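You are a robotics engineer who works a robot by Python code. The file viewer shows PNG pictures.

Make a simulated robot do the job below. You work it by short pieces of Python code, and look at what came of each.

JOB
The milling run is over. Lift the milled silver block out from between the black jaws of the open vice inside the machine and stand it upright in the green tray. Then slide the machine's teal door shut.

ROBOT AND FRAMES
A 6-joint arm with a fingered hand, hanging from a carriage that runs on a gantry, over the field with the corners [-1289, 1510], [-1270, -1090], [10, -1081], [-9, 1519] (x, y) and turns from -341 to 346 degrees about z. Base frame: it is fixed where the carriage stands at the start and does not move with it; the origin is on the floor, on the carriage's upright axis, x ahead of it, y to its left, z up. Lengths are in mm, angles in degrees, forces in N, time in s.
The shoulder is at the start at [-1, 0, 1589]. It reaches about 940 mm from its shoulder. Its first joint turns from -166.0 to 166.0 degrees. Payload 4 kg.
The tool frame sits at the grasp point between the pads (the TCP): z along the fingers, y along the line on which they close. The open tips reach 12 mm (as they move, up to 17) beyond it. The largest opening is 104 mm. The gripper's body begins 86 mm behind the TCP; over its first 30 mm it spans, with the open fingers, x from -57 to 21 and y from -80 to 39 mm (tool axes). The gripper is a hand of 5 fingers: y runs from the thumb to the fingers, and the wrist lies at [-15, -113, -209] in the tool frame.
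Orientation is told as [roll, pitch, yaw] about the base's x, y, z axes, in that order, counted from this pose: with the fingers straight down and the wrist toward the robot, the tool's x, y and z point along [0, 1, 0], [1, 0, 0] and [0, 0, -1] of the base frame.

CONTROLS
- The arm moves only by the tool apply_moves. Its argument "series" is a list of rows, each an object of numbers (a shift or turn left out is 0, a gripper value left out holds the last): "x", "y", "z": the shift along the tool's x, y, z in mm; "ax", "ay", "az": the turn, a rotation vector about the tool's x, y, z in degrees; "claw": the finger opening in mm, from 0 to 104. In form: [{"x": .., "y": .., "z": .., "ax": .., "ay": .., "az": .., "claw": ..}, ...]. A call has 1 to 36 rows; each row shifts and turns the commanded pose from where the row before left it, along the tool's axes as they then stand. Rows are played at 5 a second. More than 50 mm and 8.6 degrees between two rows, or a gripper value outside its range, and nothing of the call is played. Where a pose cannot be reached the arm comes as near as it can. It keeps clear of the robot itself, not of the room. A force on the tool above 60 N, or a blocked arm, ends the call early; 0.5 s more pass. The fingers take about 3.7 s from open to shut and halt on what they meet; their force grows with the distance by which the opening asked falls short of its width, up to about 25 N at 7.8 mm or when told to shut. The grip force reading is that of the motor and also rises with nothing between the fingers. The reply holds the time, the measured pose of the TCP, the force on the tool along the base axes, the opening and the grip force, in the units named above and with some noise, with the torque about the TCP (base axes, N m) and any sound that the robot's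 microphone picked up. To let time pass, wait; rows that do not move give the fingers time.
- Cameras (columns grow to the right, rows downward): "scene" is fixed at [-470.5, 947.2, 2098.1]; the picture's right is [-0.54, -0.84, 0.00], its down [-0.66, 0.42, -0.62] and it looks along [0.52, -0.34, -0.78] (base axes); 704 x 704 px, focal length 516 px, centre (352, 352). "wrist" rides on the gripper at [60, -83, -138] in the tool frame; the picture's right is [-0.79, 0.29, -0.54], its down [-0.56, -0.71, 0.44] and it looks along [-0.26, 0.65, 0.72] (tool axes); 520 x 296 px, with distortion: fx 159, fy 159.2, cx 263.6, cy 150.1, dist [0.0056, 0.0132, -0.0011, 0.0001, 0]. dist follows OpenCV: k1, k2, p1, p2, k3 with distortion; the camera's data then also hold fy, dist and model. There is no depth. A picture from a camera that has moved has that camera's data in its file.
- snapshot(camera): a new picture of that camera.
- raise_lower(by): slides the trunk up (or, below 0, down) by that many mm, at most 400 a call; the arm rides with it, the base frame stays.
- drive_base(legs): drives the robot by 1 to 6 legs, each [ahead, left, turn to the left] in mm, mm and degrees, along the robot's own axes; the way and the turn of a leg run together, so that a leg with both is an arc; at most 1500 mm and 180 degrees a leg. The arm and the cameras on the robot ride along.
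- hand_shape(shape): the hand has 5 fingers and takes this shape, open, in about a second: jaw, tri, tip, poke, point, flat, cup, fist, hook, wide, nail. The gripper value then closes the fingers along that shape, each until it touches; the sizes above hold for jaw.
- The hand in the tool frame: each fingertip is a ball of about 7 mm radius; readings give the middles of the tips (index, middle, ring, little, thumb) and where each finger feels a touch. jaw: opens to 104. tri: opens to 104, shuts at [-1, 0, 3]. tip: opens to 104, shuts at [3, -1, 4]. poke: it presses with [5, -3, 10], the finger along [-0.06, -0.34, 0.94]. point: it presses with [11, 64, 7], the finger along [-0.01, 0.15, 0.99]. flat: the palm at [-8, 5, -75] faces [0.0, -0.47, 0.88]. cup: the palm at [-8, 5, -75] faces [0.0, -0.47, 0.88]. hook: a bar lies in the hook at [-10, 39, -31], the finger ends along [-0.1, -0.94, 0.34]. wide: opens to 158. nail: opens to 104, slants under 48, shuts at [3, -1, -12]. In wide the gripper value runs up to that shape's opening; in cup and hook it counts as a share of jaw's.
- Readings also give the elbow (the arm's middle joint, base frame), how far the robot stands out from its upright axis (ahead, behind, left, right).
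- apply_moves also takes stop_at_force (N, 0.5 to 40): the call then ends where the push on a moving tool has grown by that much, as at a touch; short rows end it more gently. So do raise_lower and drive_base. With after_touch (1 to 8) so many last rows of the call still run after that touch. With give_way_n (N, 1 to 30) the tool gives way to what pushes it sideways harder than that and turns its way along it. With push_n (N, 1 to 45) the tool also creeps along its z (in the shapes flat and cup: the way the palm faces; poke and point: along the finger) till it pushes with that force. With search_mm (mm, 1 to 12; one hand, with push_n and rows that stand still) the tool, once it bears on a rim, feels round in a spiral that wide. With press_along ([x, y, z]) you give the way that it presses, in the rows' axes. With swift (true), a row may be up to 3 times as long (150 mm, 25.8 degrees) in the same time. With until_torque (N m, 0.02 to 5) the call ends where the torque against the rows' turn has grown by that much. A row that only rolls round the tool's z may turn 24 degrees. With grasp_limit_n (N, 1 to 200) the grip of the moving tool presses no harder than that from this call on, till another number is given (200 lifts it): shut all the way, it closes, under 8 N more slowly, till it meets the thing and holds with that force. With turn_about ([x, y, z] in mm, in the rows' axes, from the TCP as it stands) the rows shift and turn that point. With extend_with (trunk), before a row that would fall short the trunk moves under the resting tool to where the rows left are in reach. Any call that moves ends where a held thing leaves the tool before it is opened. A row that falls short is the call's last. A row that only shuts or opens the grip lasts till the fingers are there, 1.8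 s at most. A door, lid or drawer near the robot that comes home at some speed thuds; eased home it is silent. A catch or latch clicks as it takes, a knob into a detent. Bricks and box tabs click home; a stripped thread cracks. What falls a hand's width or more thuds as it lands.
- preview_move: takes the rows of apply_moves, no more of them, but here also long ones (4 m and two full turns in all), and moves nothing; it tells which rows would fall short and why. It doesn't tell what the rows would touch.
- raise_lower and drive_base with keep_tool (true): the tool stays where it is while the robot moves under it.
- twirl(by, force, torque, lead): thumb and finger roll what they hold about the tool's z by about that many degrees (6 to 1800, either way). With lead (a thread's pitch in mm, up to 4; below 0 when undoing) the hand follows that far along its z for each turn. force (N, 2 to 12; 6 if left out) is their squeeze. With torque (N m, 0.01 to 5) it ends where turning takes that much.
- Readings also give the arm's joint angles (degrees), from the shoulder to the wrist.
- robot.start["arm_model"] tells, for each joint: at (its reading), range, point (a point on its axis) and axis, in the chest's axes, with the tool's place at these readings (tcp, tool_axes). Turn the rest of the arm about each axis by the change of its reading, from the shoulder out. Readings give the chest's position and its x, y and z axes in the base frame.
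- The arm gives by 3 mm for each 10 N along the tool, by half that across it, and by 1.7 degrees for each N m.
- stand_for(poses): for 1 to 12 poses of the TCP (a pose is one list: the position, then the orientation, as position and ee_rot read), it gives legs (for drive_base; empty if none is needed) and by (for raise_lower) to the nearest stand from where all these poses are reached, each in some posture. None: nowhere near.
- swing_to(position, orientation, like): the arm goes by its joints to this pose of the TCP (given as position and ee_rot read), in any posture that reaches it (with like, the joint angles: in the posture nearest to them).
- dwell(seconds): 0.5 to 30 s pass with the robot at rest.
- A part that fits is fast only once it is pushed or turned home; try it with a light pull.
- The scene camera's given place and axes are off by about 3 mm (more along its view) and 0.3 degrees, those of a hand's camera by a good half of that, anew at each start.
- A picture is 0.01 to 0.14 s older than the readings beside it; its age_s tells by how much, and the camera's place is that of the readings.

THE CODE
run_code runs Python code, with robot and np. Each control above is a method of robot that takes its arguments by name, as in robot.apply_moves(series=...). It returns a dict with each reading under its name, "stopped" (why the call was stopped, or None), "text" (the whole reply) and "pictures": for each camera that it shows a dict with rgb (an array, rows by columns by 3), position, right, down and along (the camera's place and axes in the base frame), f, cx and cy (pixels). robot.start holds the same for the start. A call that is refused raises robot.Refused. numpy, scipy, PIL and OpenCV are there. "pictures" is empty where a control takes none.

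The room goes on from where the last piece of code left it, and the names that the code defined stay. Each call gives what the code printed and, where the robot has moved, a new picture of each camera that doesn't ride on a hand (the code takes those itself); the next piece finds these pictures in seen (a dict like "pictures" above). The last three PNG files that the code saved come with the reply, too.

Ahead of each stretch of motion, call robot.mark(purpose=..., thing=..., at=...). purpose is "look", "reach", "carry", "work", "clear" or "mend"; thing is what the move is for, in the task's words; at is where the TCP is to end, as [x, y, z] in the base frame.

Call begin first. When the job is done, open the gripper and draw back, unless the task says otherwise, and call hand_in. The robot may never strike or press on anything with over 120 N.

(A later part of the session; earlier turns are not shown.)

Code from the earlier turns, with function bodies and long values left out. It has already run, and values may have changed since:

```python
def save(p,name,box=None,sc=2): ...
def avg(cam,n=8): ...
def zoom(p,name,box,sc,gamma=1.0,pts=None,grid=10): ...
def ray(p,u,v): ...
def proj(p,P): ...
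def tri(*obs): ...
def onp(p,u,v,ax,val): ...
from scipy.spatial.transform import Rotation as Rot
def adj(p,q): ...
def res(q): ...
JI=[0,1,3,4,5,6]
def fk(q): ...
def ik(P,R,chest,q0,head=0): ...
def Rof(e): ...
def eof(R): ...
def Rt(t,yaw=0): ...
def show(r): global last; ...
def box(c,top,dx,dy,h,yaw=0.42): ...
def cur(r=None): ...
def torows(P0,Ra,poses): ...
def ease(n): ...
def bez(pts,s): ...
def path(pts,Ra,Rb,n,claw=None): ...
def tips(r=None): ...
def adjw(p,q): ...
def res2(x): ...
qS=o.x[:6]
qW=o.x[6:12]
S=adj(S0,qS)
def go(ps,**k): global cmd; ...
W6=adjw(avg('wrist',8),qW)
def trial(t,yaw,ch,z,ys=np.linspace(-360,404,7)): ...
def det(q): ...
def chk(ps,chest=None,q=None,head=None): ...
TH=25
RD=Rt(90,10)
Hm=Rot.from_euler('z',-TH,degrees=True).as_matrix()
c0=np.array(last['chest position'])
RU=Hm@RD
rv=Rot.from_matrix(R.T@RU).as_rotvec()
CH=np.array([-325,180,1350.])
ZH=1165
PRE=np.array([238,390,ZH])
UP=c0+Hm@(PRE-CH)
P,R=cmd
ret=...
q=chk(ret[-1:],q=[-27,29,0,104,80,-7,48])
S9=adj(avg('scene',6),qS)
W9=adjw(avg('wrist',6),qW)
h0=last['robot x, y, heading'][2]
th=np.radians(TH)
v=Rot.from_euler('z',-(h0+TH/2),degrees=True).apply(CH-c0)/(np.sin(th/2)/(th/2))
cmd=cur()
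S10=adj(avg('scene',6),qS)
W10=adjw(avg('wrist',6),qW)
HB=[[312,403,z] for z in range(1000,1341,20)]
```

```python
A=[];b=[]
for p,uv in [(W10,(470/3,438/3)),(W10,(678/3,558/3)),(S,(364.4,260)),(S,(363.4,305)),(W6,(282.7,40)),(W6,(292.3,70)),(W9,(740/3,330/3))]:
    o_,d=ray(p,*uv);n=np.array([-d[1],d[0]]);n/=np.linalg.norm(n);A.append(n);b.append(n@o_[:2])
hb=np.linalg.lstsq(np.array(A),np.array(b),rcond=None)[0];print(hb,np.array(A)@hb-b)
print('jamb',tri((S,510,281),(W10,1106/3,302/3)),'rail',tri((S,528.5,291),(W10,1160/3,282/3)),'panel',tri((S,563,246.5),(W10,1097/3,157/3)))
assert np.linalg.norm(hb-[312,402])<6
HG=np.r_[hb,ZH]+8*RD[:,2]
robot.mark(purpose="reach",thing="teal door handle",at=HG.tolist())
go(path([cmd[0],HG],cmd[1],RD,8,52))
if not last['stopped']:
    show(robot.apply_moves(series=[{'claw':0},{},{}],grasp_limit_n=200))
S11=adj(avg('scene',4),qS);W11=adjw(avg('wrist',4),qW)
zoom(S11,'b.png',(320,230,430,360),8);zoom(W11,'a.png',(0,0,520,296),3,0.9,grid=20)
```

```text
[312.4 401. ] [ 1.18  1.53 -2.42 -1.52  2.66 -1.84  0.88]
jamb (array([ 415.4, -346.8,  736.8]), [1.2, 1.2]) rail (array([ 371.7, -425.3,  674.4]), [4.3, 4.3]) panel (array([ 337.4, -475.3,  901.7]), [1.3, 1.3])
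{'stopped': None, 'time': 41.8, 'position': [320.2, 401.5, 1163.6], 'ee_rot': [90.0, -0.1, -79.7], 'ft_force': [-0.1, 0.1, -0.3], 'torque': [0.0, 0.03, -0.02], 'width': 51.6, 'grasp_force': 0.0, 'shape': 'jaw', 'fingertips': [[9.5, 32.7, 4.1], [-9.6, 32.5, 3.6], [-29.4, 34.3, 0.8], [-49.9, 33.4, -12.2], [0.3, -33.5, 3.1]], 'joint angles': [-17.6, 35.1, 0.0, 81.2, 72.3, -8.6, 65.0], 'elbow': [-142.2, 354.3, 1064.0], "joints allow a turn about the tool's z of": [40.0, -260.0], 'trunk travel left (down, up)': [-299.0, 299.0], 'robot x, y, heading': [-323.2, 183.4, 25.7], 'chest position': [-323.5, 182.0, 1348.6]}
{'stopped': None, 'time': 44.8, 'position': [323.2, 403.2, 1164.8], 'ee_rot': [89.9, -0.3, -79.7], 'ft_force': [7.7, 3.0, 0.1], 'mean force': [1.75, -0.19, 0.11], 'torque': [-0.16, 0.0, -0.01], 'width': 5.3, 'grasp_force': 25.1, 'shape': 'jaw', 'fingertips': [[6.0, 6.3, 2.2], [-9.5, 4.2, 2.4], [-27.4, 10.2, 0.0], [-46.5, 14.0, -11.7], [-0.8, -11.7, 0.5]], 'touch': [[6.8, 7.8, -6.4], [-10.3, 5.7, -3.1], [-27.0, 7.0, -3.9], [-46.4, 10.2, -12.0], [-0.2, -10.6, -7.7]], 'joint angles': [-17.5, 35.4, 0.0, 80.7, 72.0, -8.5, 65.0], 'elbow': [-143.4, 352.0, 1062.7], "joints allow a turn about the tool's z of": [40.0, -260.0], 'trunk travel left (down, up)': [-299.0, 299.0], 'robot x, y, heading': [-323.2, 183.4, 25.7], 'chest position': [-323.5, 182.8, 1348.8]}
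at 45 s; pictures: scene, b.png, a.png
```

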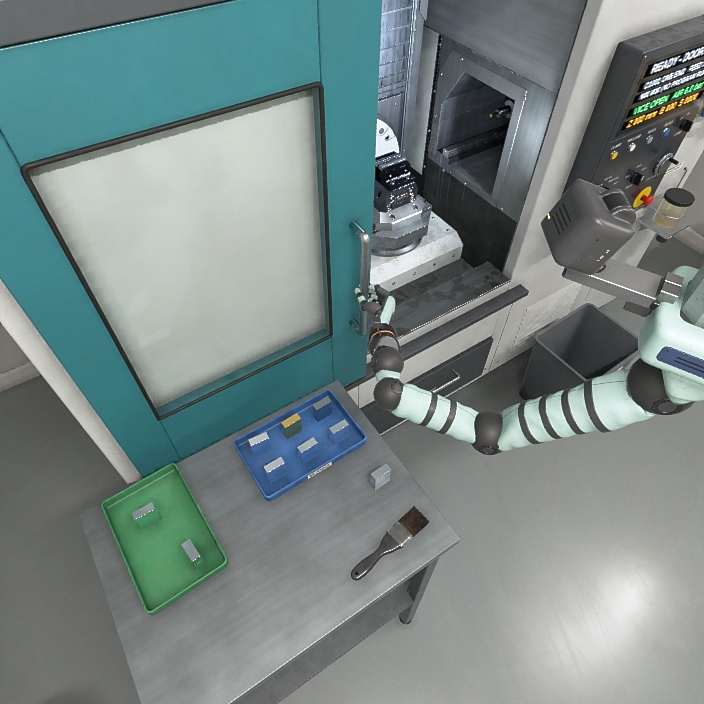

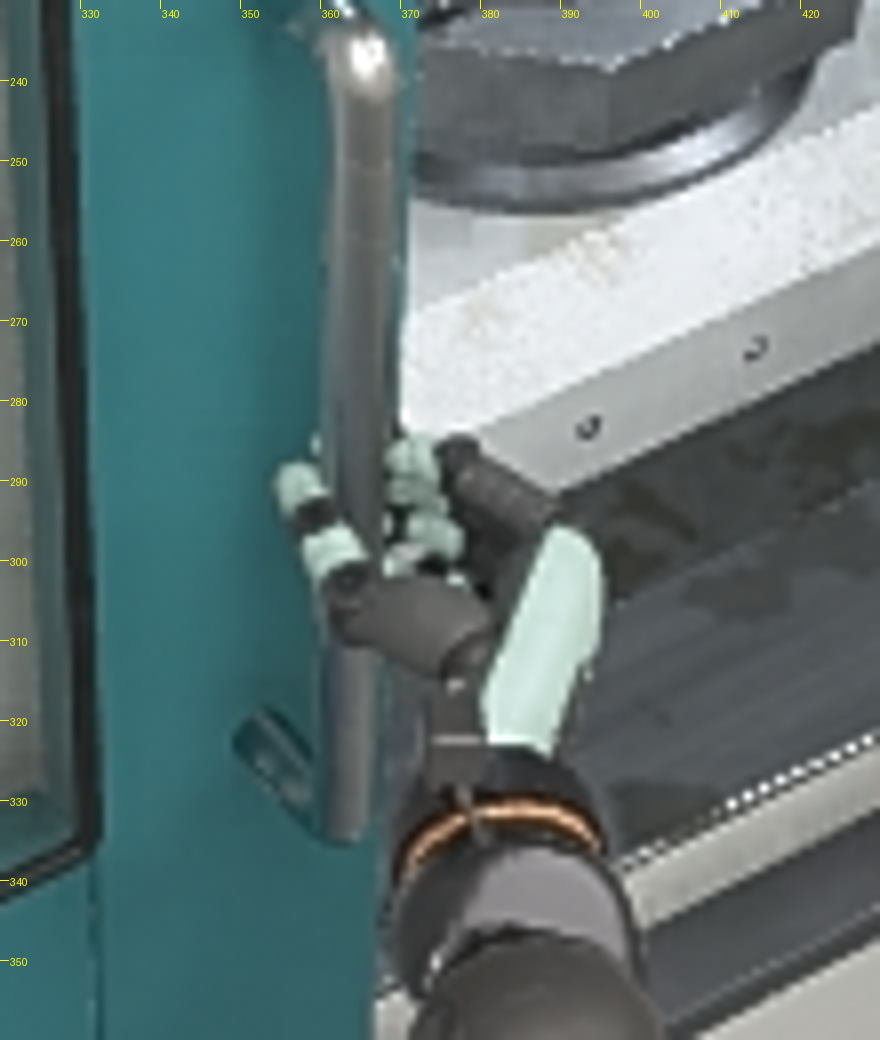

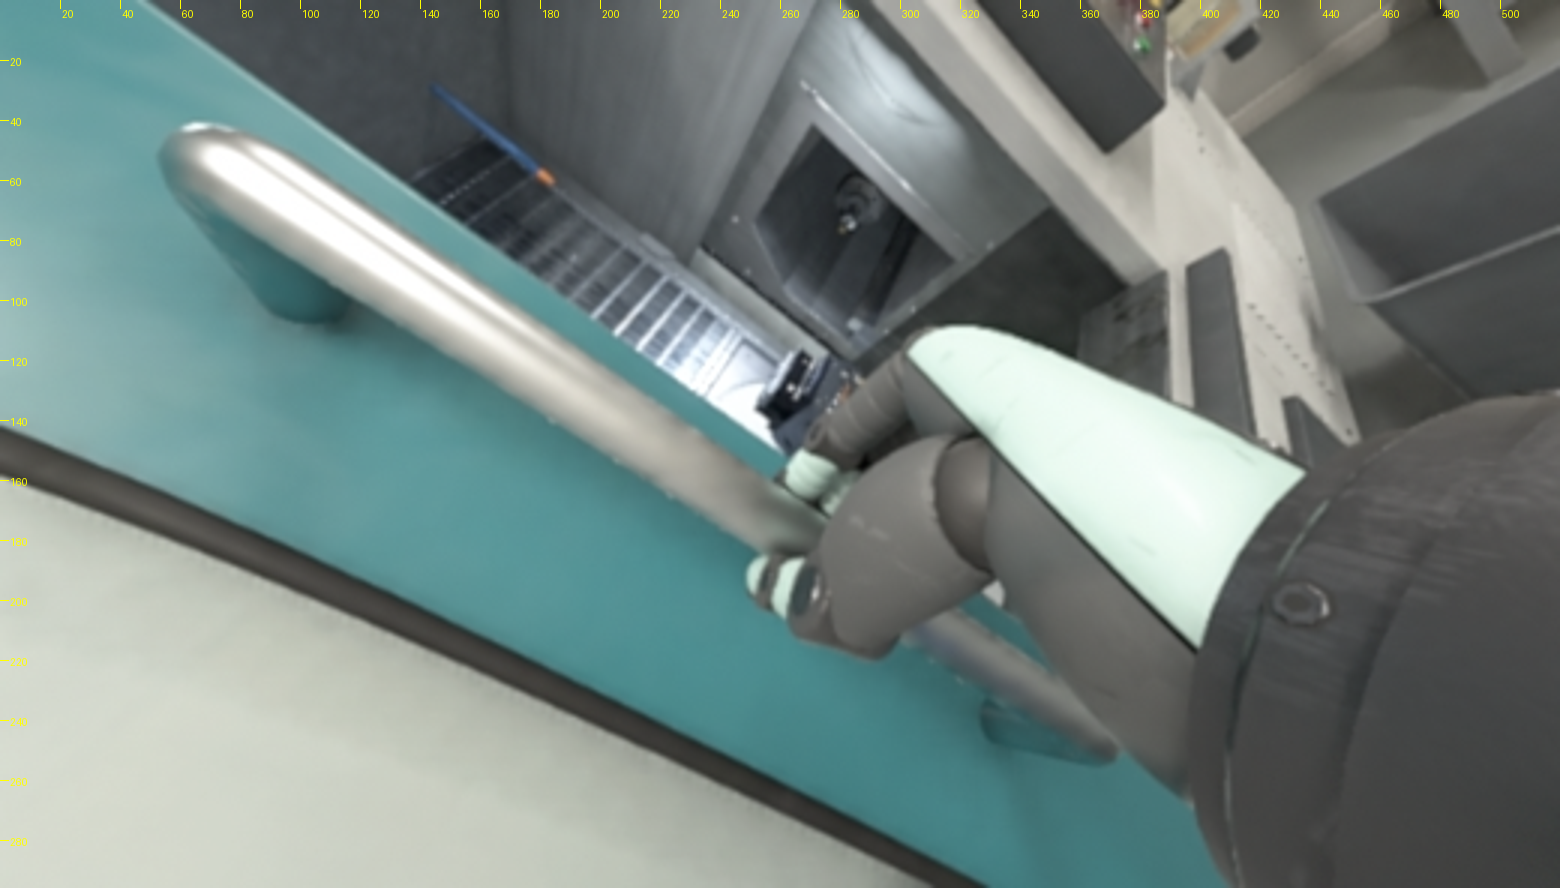

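```python
print('edge',onp(S,372,220,0,365))
DV=np.array([.0073,-1,0]);H0=cmd[0].copy()
w_=np.r_[2,5,9,14,19,24,[28]*19,24,19,13,8,4].astype(float);cs=np.cumsum(w_)*670/w_.sum()
ps=[(H0+DV*s+[min(2,s/10),0,0],RD) for s in cs]
pv=robot.preview_move(series=torows(*cmd,ps+[(H0+DV*775+[2,0,0],RD)]));print(pv['text'])
if 'every row is in reach' in pv['text']:
    robot.mark(purpose="work",thing="teal door",at=(H0+DV*725).tolist())
    go(ps)
    S12=adj(avg('scene',4),qS);W12=adjw(avg('wrist',4),qW)
    zoom(S12,'b.png',(430,0,704,330),4,grid=20);zoom(W12,'a.png',(0,0,520,296),3,0.9,grid=20)
```

```text
edge [ 365.   348.7 1331.5]
every row is in reach
fingertips at the last pose, as now bent (base frame): [[330.0, -379.0, 1169.0], [330.0, -376.0, 1153.0], [328.0, -383.0, 1136.0], [317.0, -389.0, 1117.0], [325.0, -362.0, 1162.0]]
{'stopped': None, 'time': 51.2, 'position': [330.9, -261.5, 1164.4], 'ee_rot': [90.0, -0.1, -79.9], 'ft_force': [4.9, 9.8, 1.3], 'torque': [-0.03, -0.02, -0.08], 'width': 5.3, 'grasp_force': 25.0, 'shape': 'jaw', 'fingertips': [[6.3, 2.6, 1.6], [-10.5, 0.1, 1.6], [-26.4, 6.9, -1.2], [-46.5, 14.0, -11.7], [-0.3, -11.2, 1.2]], 'touch': [[7.0, 6.9, -8.9], [-9.8, 3.2, -6.1], [-27.0, 5.3, -6.7], [-46.0, 8.9, -13.4], [0.2, -11.9, -10.4]], 'joint angles': [69.1, 36.4, 0.0, 74.9, -17.5, -20.3, 96.0], 'elbow': [-138.1, 9.7, 1068.7], "joints allow a turn about the tool's z of": [60.0, -50.0], 'trunk travel left (down, up)': [-299.0, 299.0], 'robot x, y, heading': [-323.2, 183.4, 25.7], 'chest position': [-323.7, 185.0, 1348.7]}
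at 51 s; pictures: scene, b.png, a.png
```

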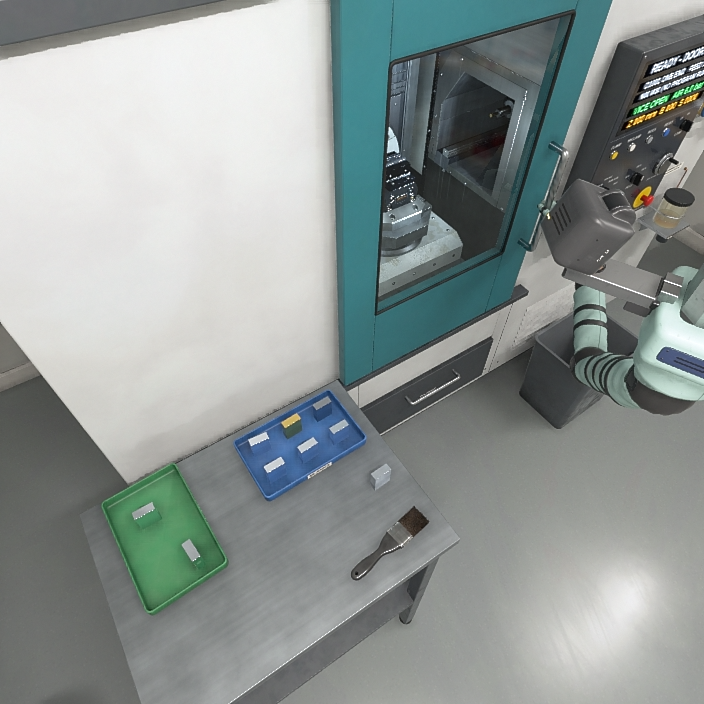

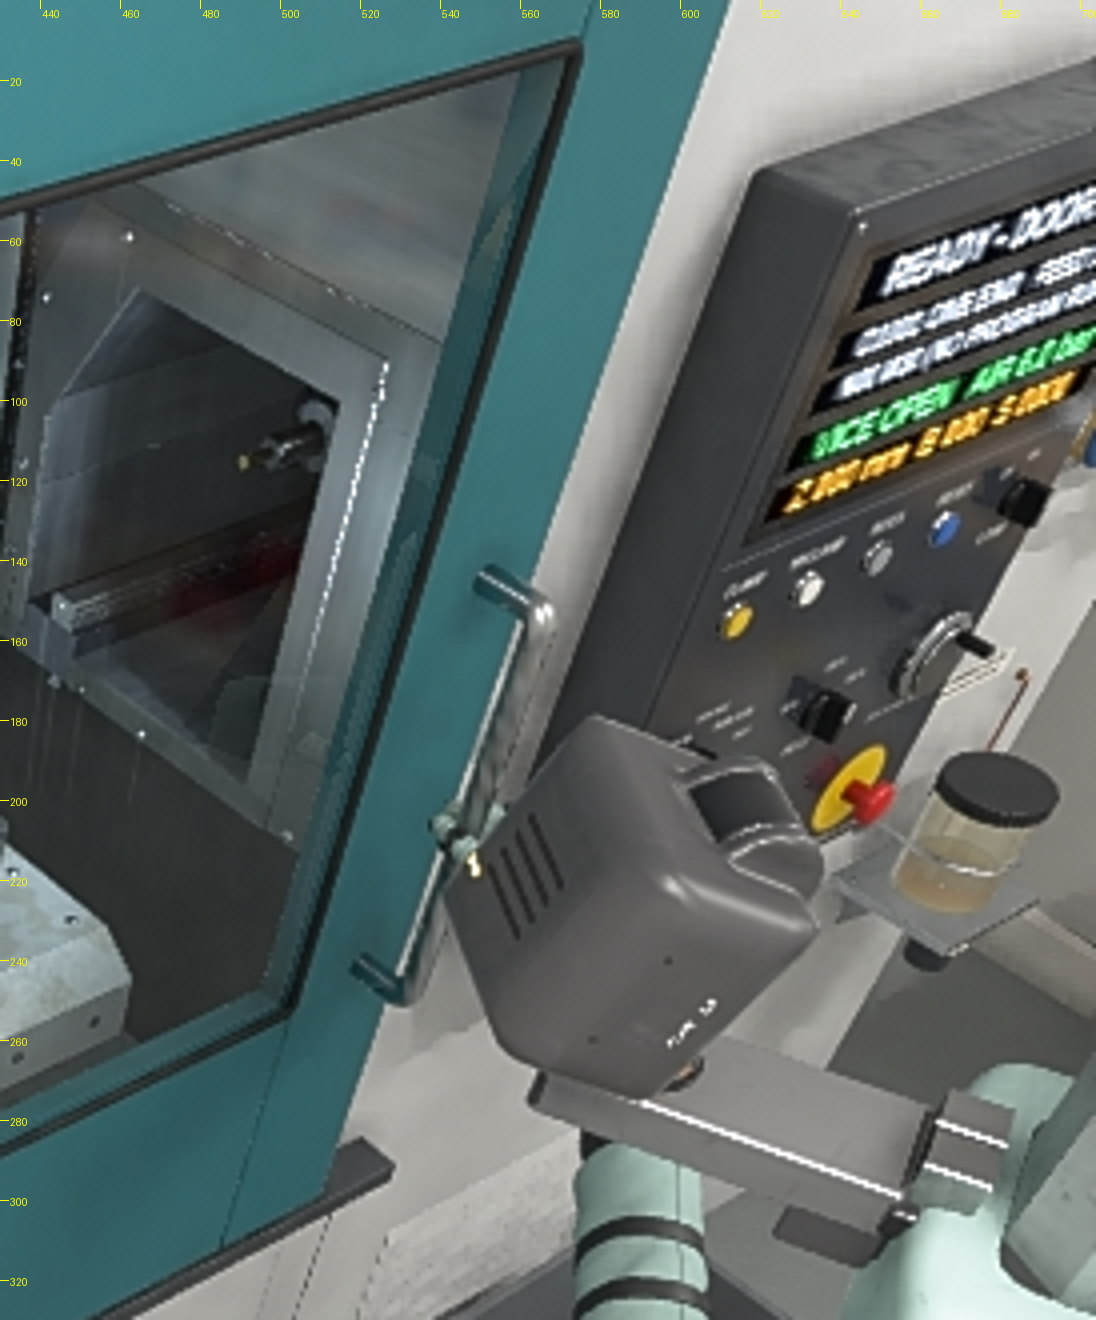

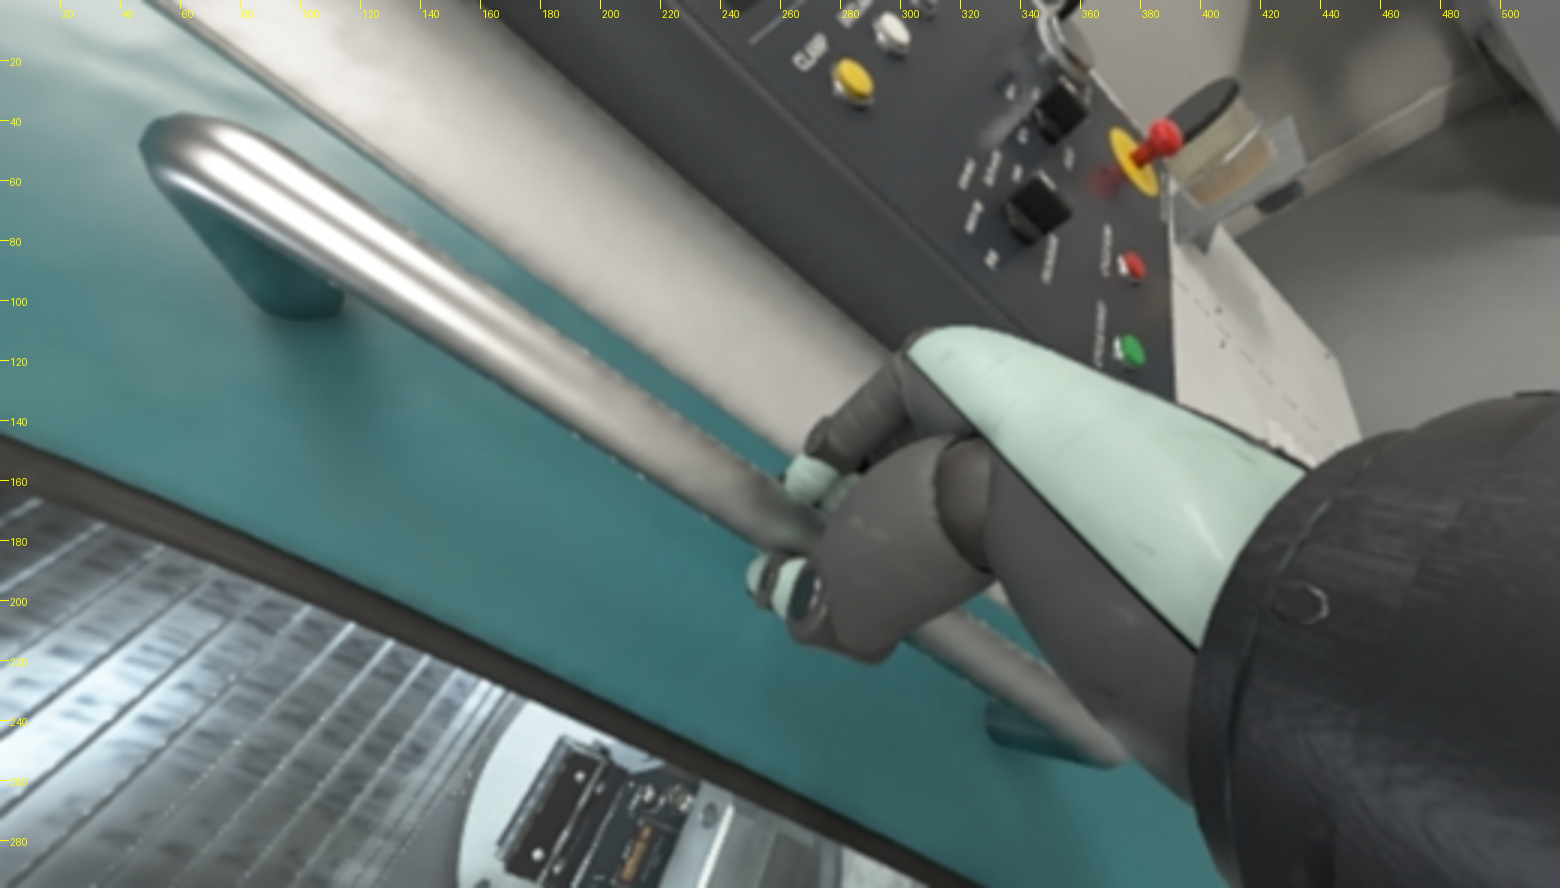

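```python
ps=[(cmd[0]+DV*s,RD) for s in np.arange(4,101,4)]
go(ps,stop_at_force=14);print(last['text'])
S13=adj(avg('scene',4),qS);W13=adjw(avg('wrist',4),qW)
zoom(S13,'b.png',(430,0,704,330),4,grid=20);zoom(W13,'a.png',(0,0,520,296),3,0.9,grid=20)
```

```text
{'stopped': "stopped in row 18: the force on the tool changed by as much as was asked; the commanded pose now lies on the row's line, as far along as the tool got", 'time': 55.3, 'position': [334.7, -315.7, 1164.8], 'ee_rot': [89.9, -0.1, -79.5], 'ft_force': [1.6, 7.5, -0.1], 'torque': [-0.03, -0.03, -0.11], 'width': 5.0, 'grasp_force': 24.9, 'shape': 'jaw', 'fingertips': [[5.1, 2.1, 0.9], [-10.3, -1.3, 1.0], [-26.0, 4.2, -0.4], [-46.1, 13.8, -12.4], [-0.3, -9.1, 1.4]], 'touch': [[6.7, 9.1, -13.8], None, None, [-45.5, 9.0, -13.7], [-0.1, -10.1, -12.5]], 'joint angles': [73.3, 44.1, 0.0, 60.6, -21.7, -13.6, 95.2], 'elbow': [-127.8, -29.9, 1106.7], "joints allow a turn about the tool's z of": [70.0, -30.0], 'trunk travel left (down, up)': [-299.0, 299.0], 'robot x, y, heading': [-323.2, 183.3, 25.7], 'chest position': [-324.2, 184.8, 1348.6], 'heard': 'click', 'stopped in row 18': "the force on the tool changed by as much as was asked; the commanded pose now lies on the row's line, as far along as the tool got"}
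time: 55.3
position: [334.7, -315.7, 1164.8]
ee_rot: [89.9, -0.1, -79.5]
ft_force: [1.6, 7.5, -0.1]
torque: [-0.03, -0.03, -0.11]
width: 5.0
grasp_force: 24.9
shape: jaw
fingertips: [[5.1, 2.1, 0.9], [-10.3, -1.3, 1.0], [-26.0, 4.2, -0.4], [-46.1, 13.8, -12.4], [-0.3, -9.1, 1.4]]
touch: [[6.7, 9.1, -13.8], -, -, [-45.5, 9.0, -13.7], [-0.1, -10.1, -12.5]]
joint angles: [73.3, 44.1, 0.0, 60.6, -21.7, -13.6, 95.2]
elbow: [-127.8, -29.9, 1106.7]
joints allow a turn about the tool's z of: [70.0, -30.0]
trunk travel left (down, up): [-299.0, 299.0]
robot x, y, heading: [-323.2, 183.3, 25.7]
stands out: [390.0, 94.0, 101.0, 770.0]
chest position: [-324.2, 184.8, 1348.6]
chest axes: [[0.8998, 0.4362, 0.0005], [-0.4362, 0.8998, 0.0009], [-0.0001, -0.001, 1.0]]
heard: click
stopped in row 18: the force on the tool changed by as much as was asked; the commanded pose now lies on the row's line, as far along as the tool got
at 55 s; pictures: scene, b.png, a.png
```

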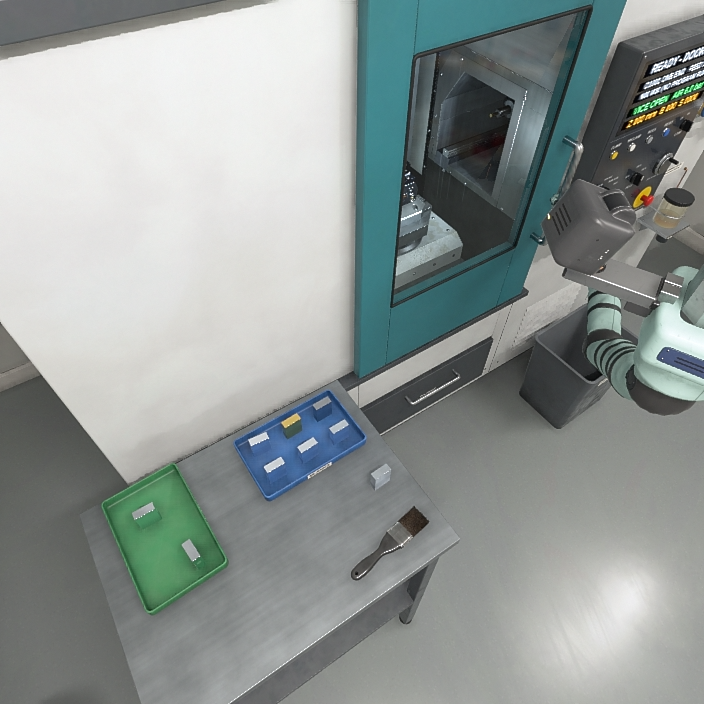

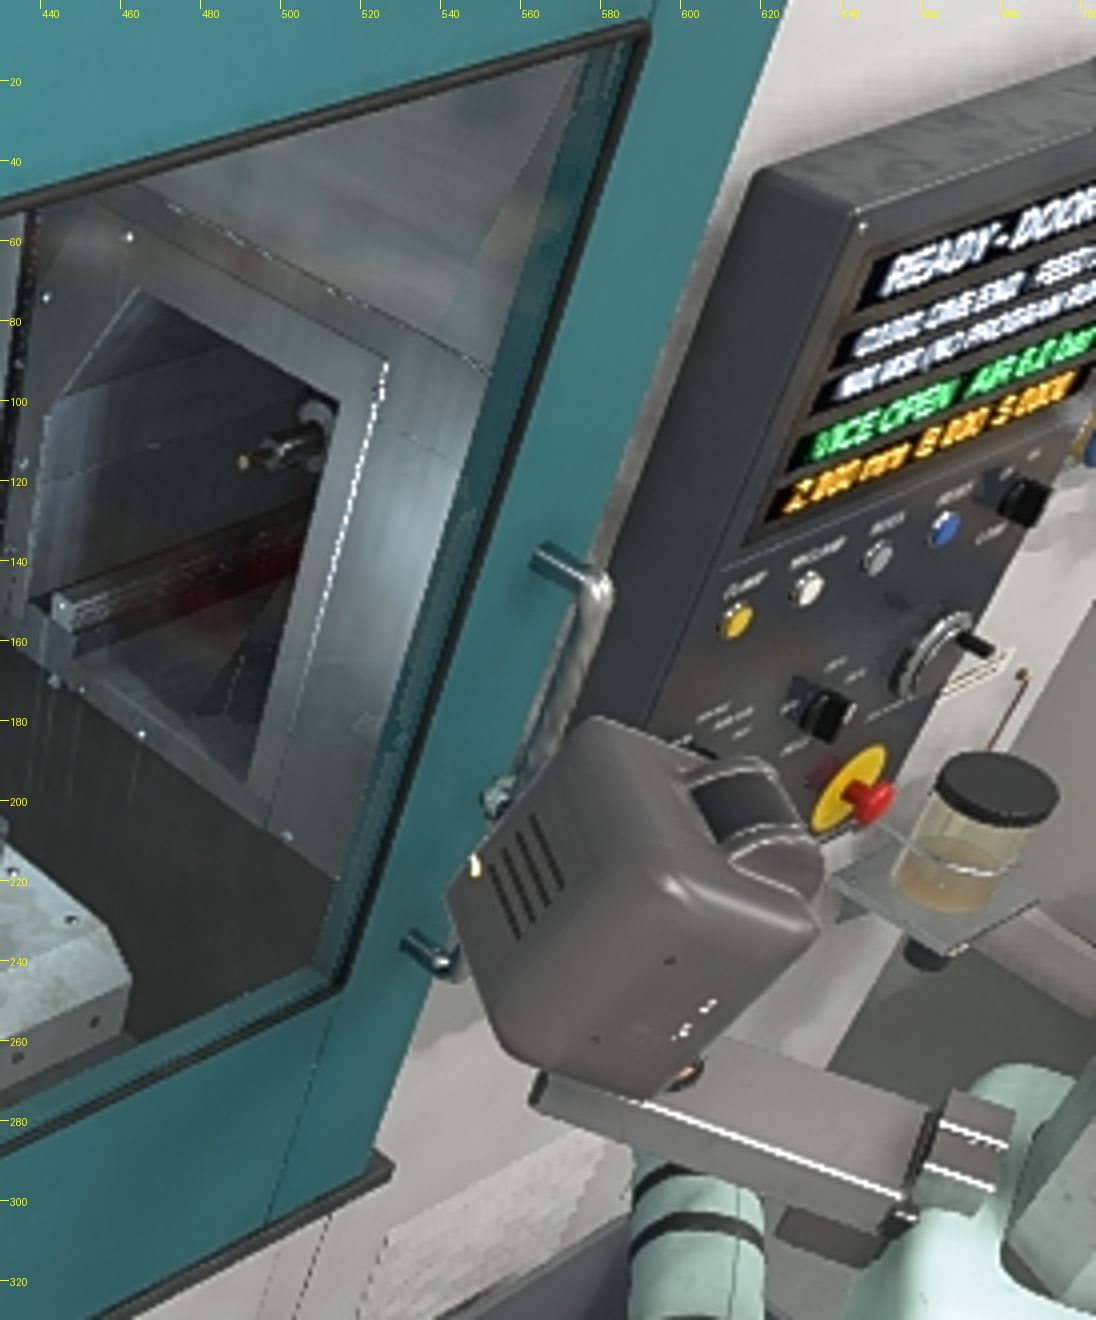

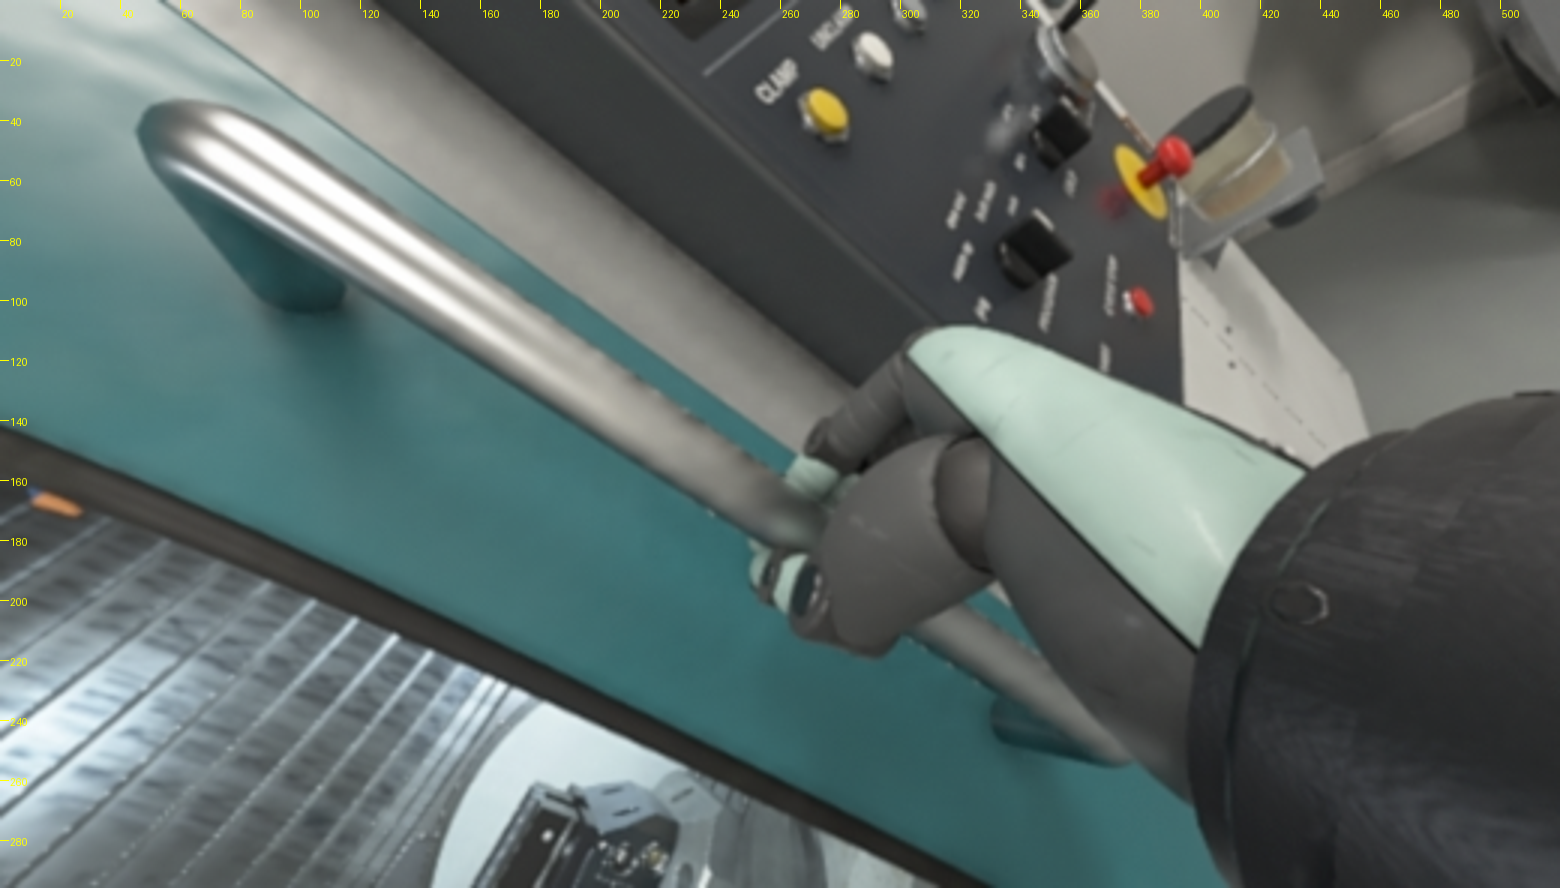

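```python
P,R=cmd;E=P-130*R[:,2]
robot.mark(purpose="clear",thing="teal door handle",at=E.tolist())
go([(P,R,50)]+path([P,E],R,R,9,70))
S14=adj(avg('scene',6),qS);W14=adjw(avg('wrist',6),qW)
def edge(p,v,u0,u1):
    a=p['rgb'][v-3:v+4,u0:u1,0].astype(float).mean(0);g=np.abs(np.diff(a));i=g.argmax();s=slice(max(i-2,0),i+3)
    return u0+1+(np.arange(len(g))[s]*g[s]).sum()/g[s].sum()
for p in (S13,S14):
    u=edge(p,20,605,635);print('door leading edge',round(u,2),onp(S,u,20.5,0,370),'rear edge px',round(edge(p,100,345,368),2))
zoom(S14,'b.png',(0,0,704,704),2,grid=0);zoom(W14,'a.png',(0,0,520,296),3,0.9,grid=0);zoom(S14,'c.png',(70,450,240,625),5)
```

```text
{'stopped': None, 'time': 60.2, 'position': [202.4, -345.6, 1163.9], 'ee_rot': [89.9, -0.2, -79.3], 'ft_force': [0.7, -0.4, 0.7], 'torque': [0.02, 0.0, -0.01], 'width': 69.4, 'grasp_force': 0.1, 'shape': 'jaw', 'fingertips': [[8.9, 41.8, 4.7], [-10.7, 42.4, 3.3], [-29.3, 41.9, 0.3], [-52.1, 42.3, -12.2], [0.5, -43.0, 3.7]], 'joint angles': [87.4, 34.9, 0.0, 78.6, -37.6, -18.9, 103.9], 'elbow': [-207.3, -32.6, 1062.8], "joints allow a turn about the tool's z of": [50.0, -50.0], 'trunk travel left (down, up)': [-299.0, 299.0], 'robot x, y, heading': [-323.2, 183.4, 25.7], 'chest position': [-323.1, 182.4, 1349.3]}
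door leading edge 619.59 [ 370.  -372.4 1628.1] rear edge px 356.72
door leading edge 619.59 [ 370.  -372.4 1628.1] rear edge px 356.75
at 60 s; pictures: scene, b.png, a.png, c.png
```

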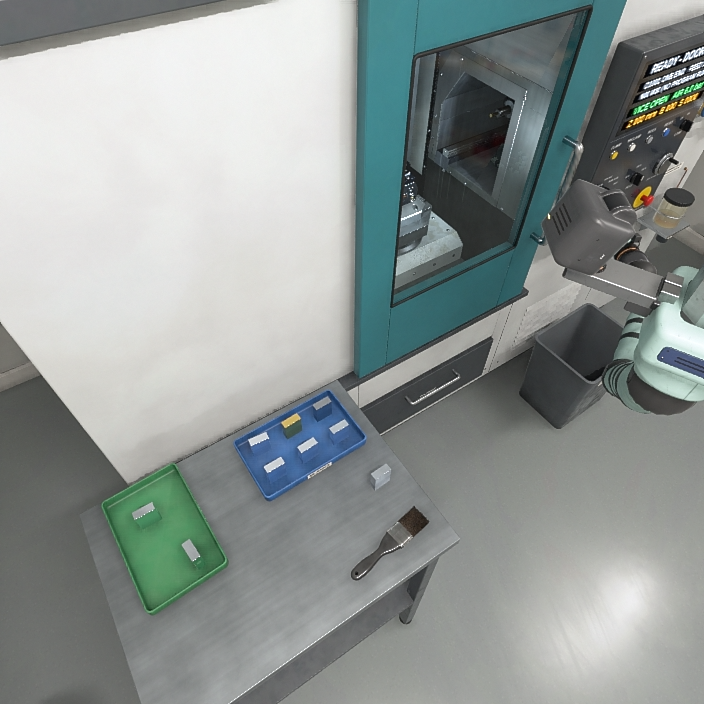

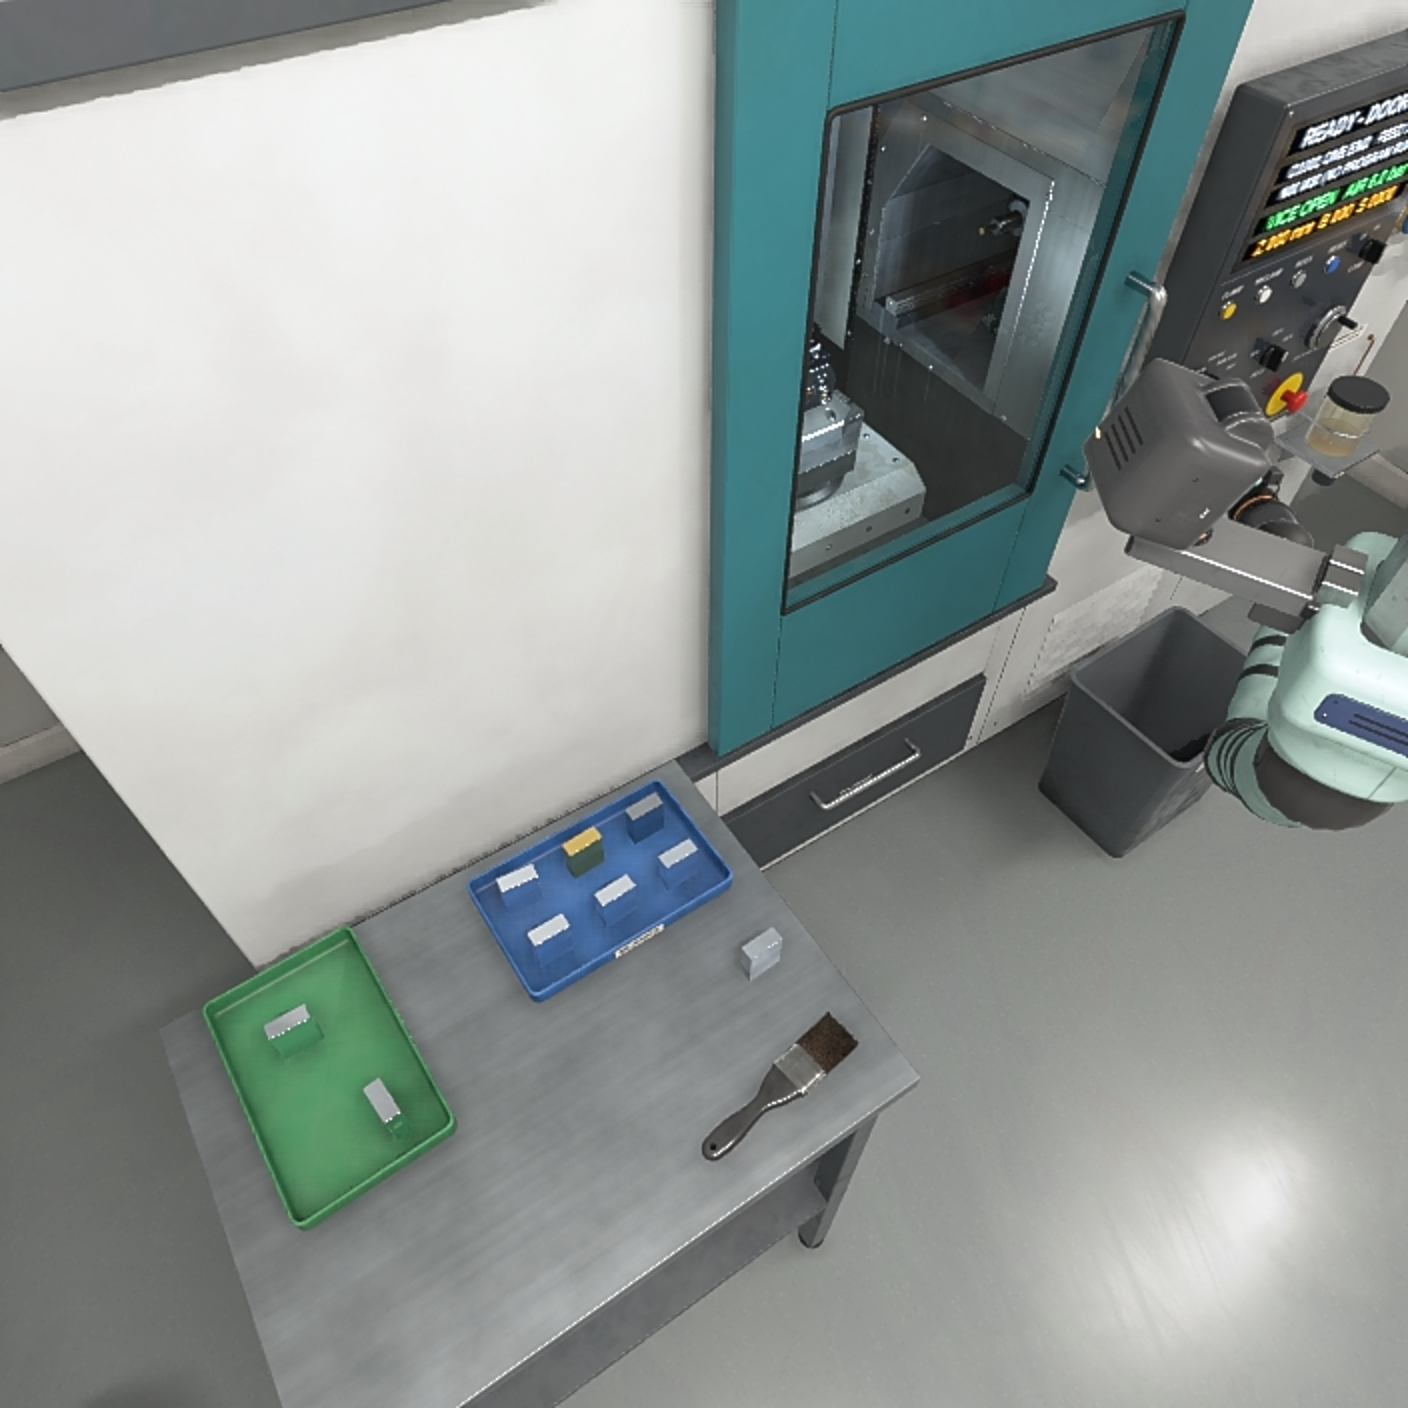

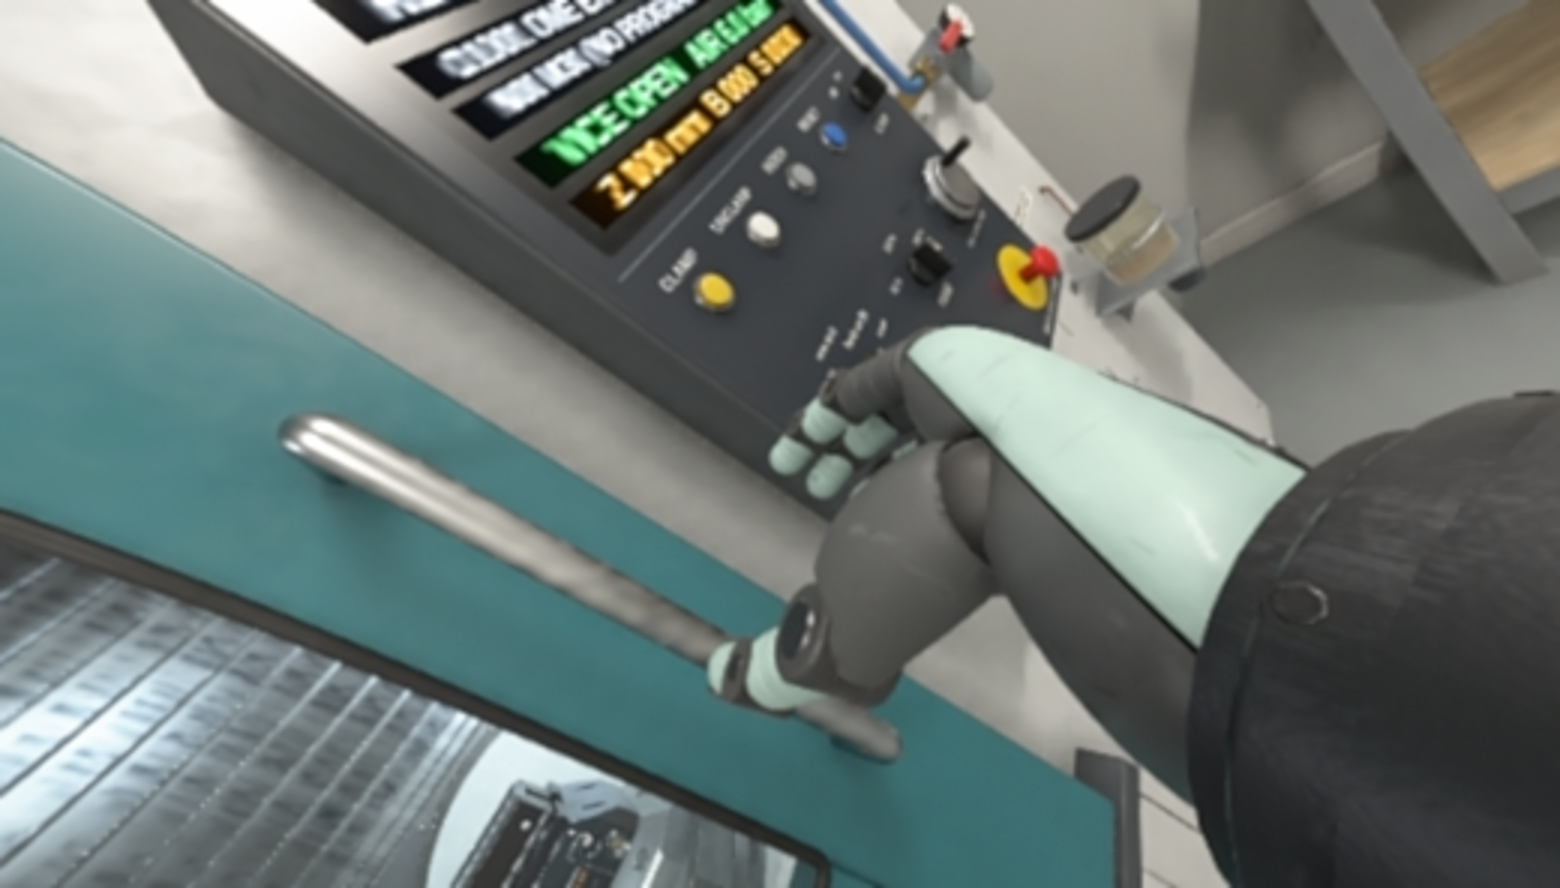

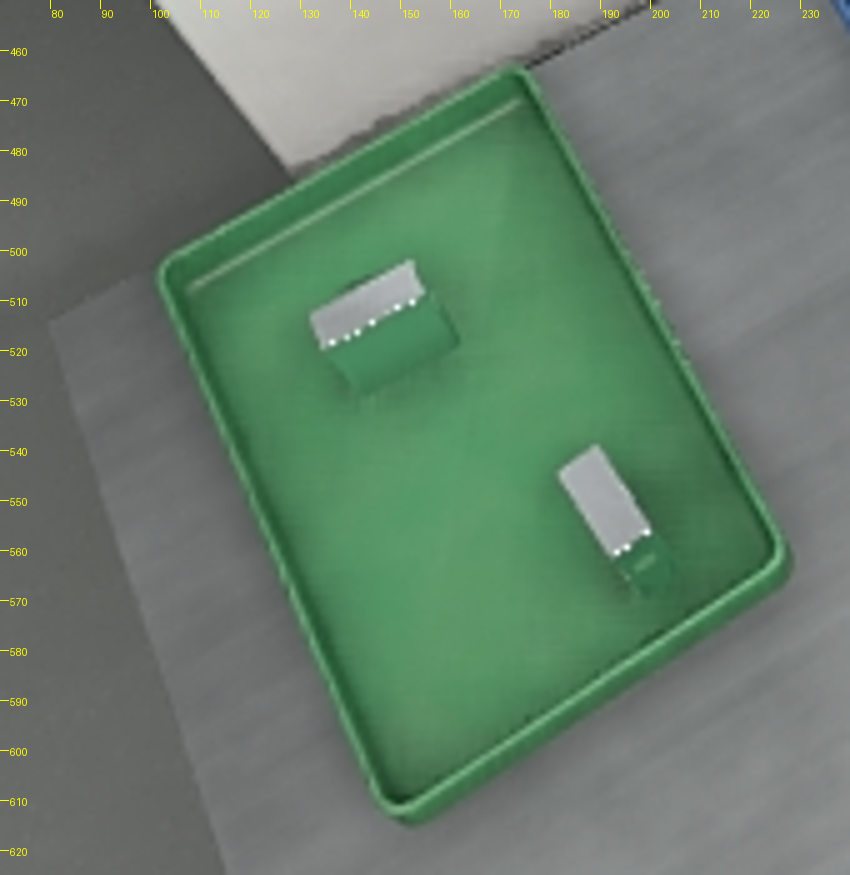

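Request:
hand_in()

```text
Handed in.
```

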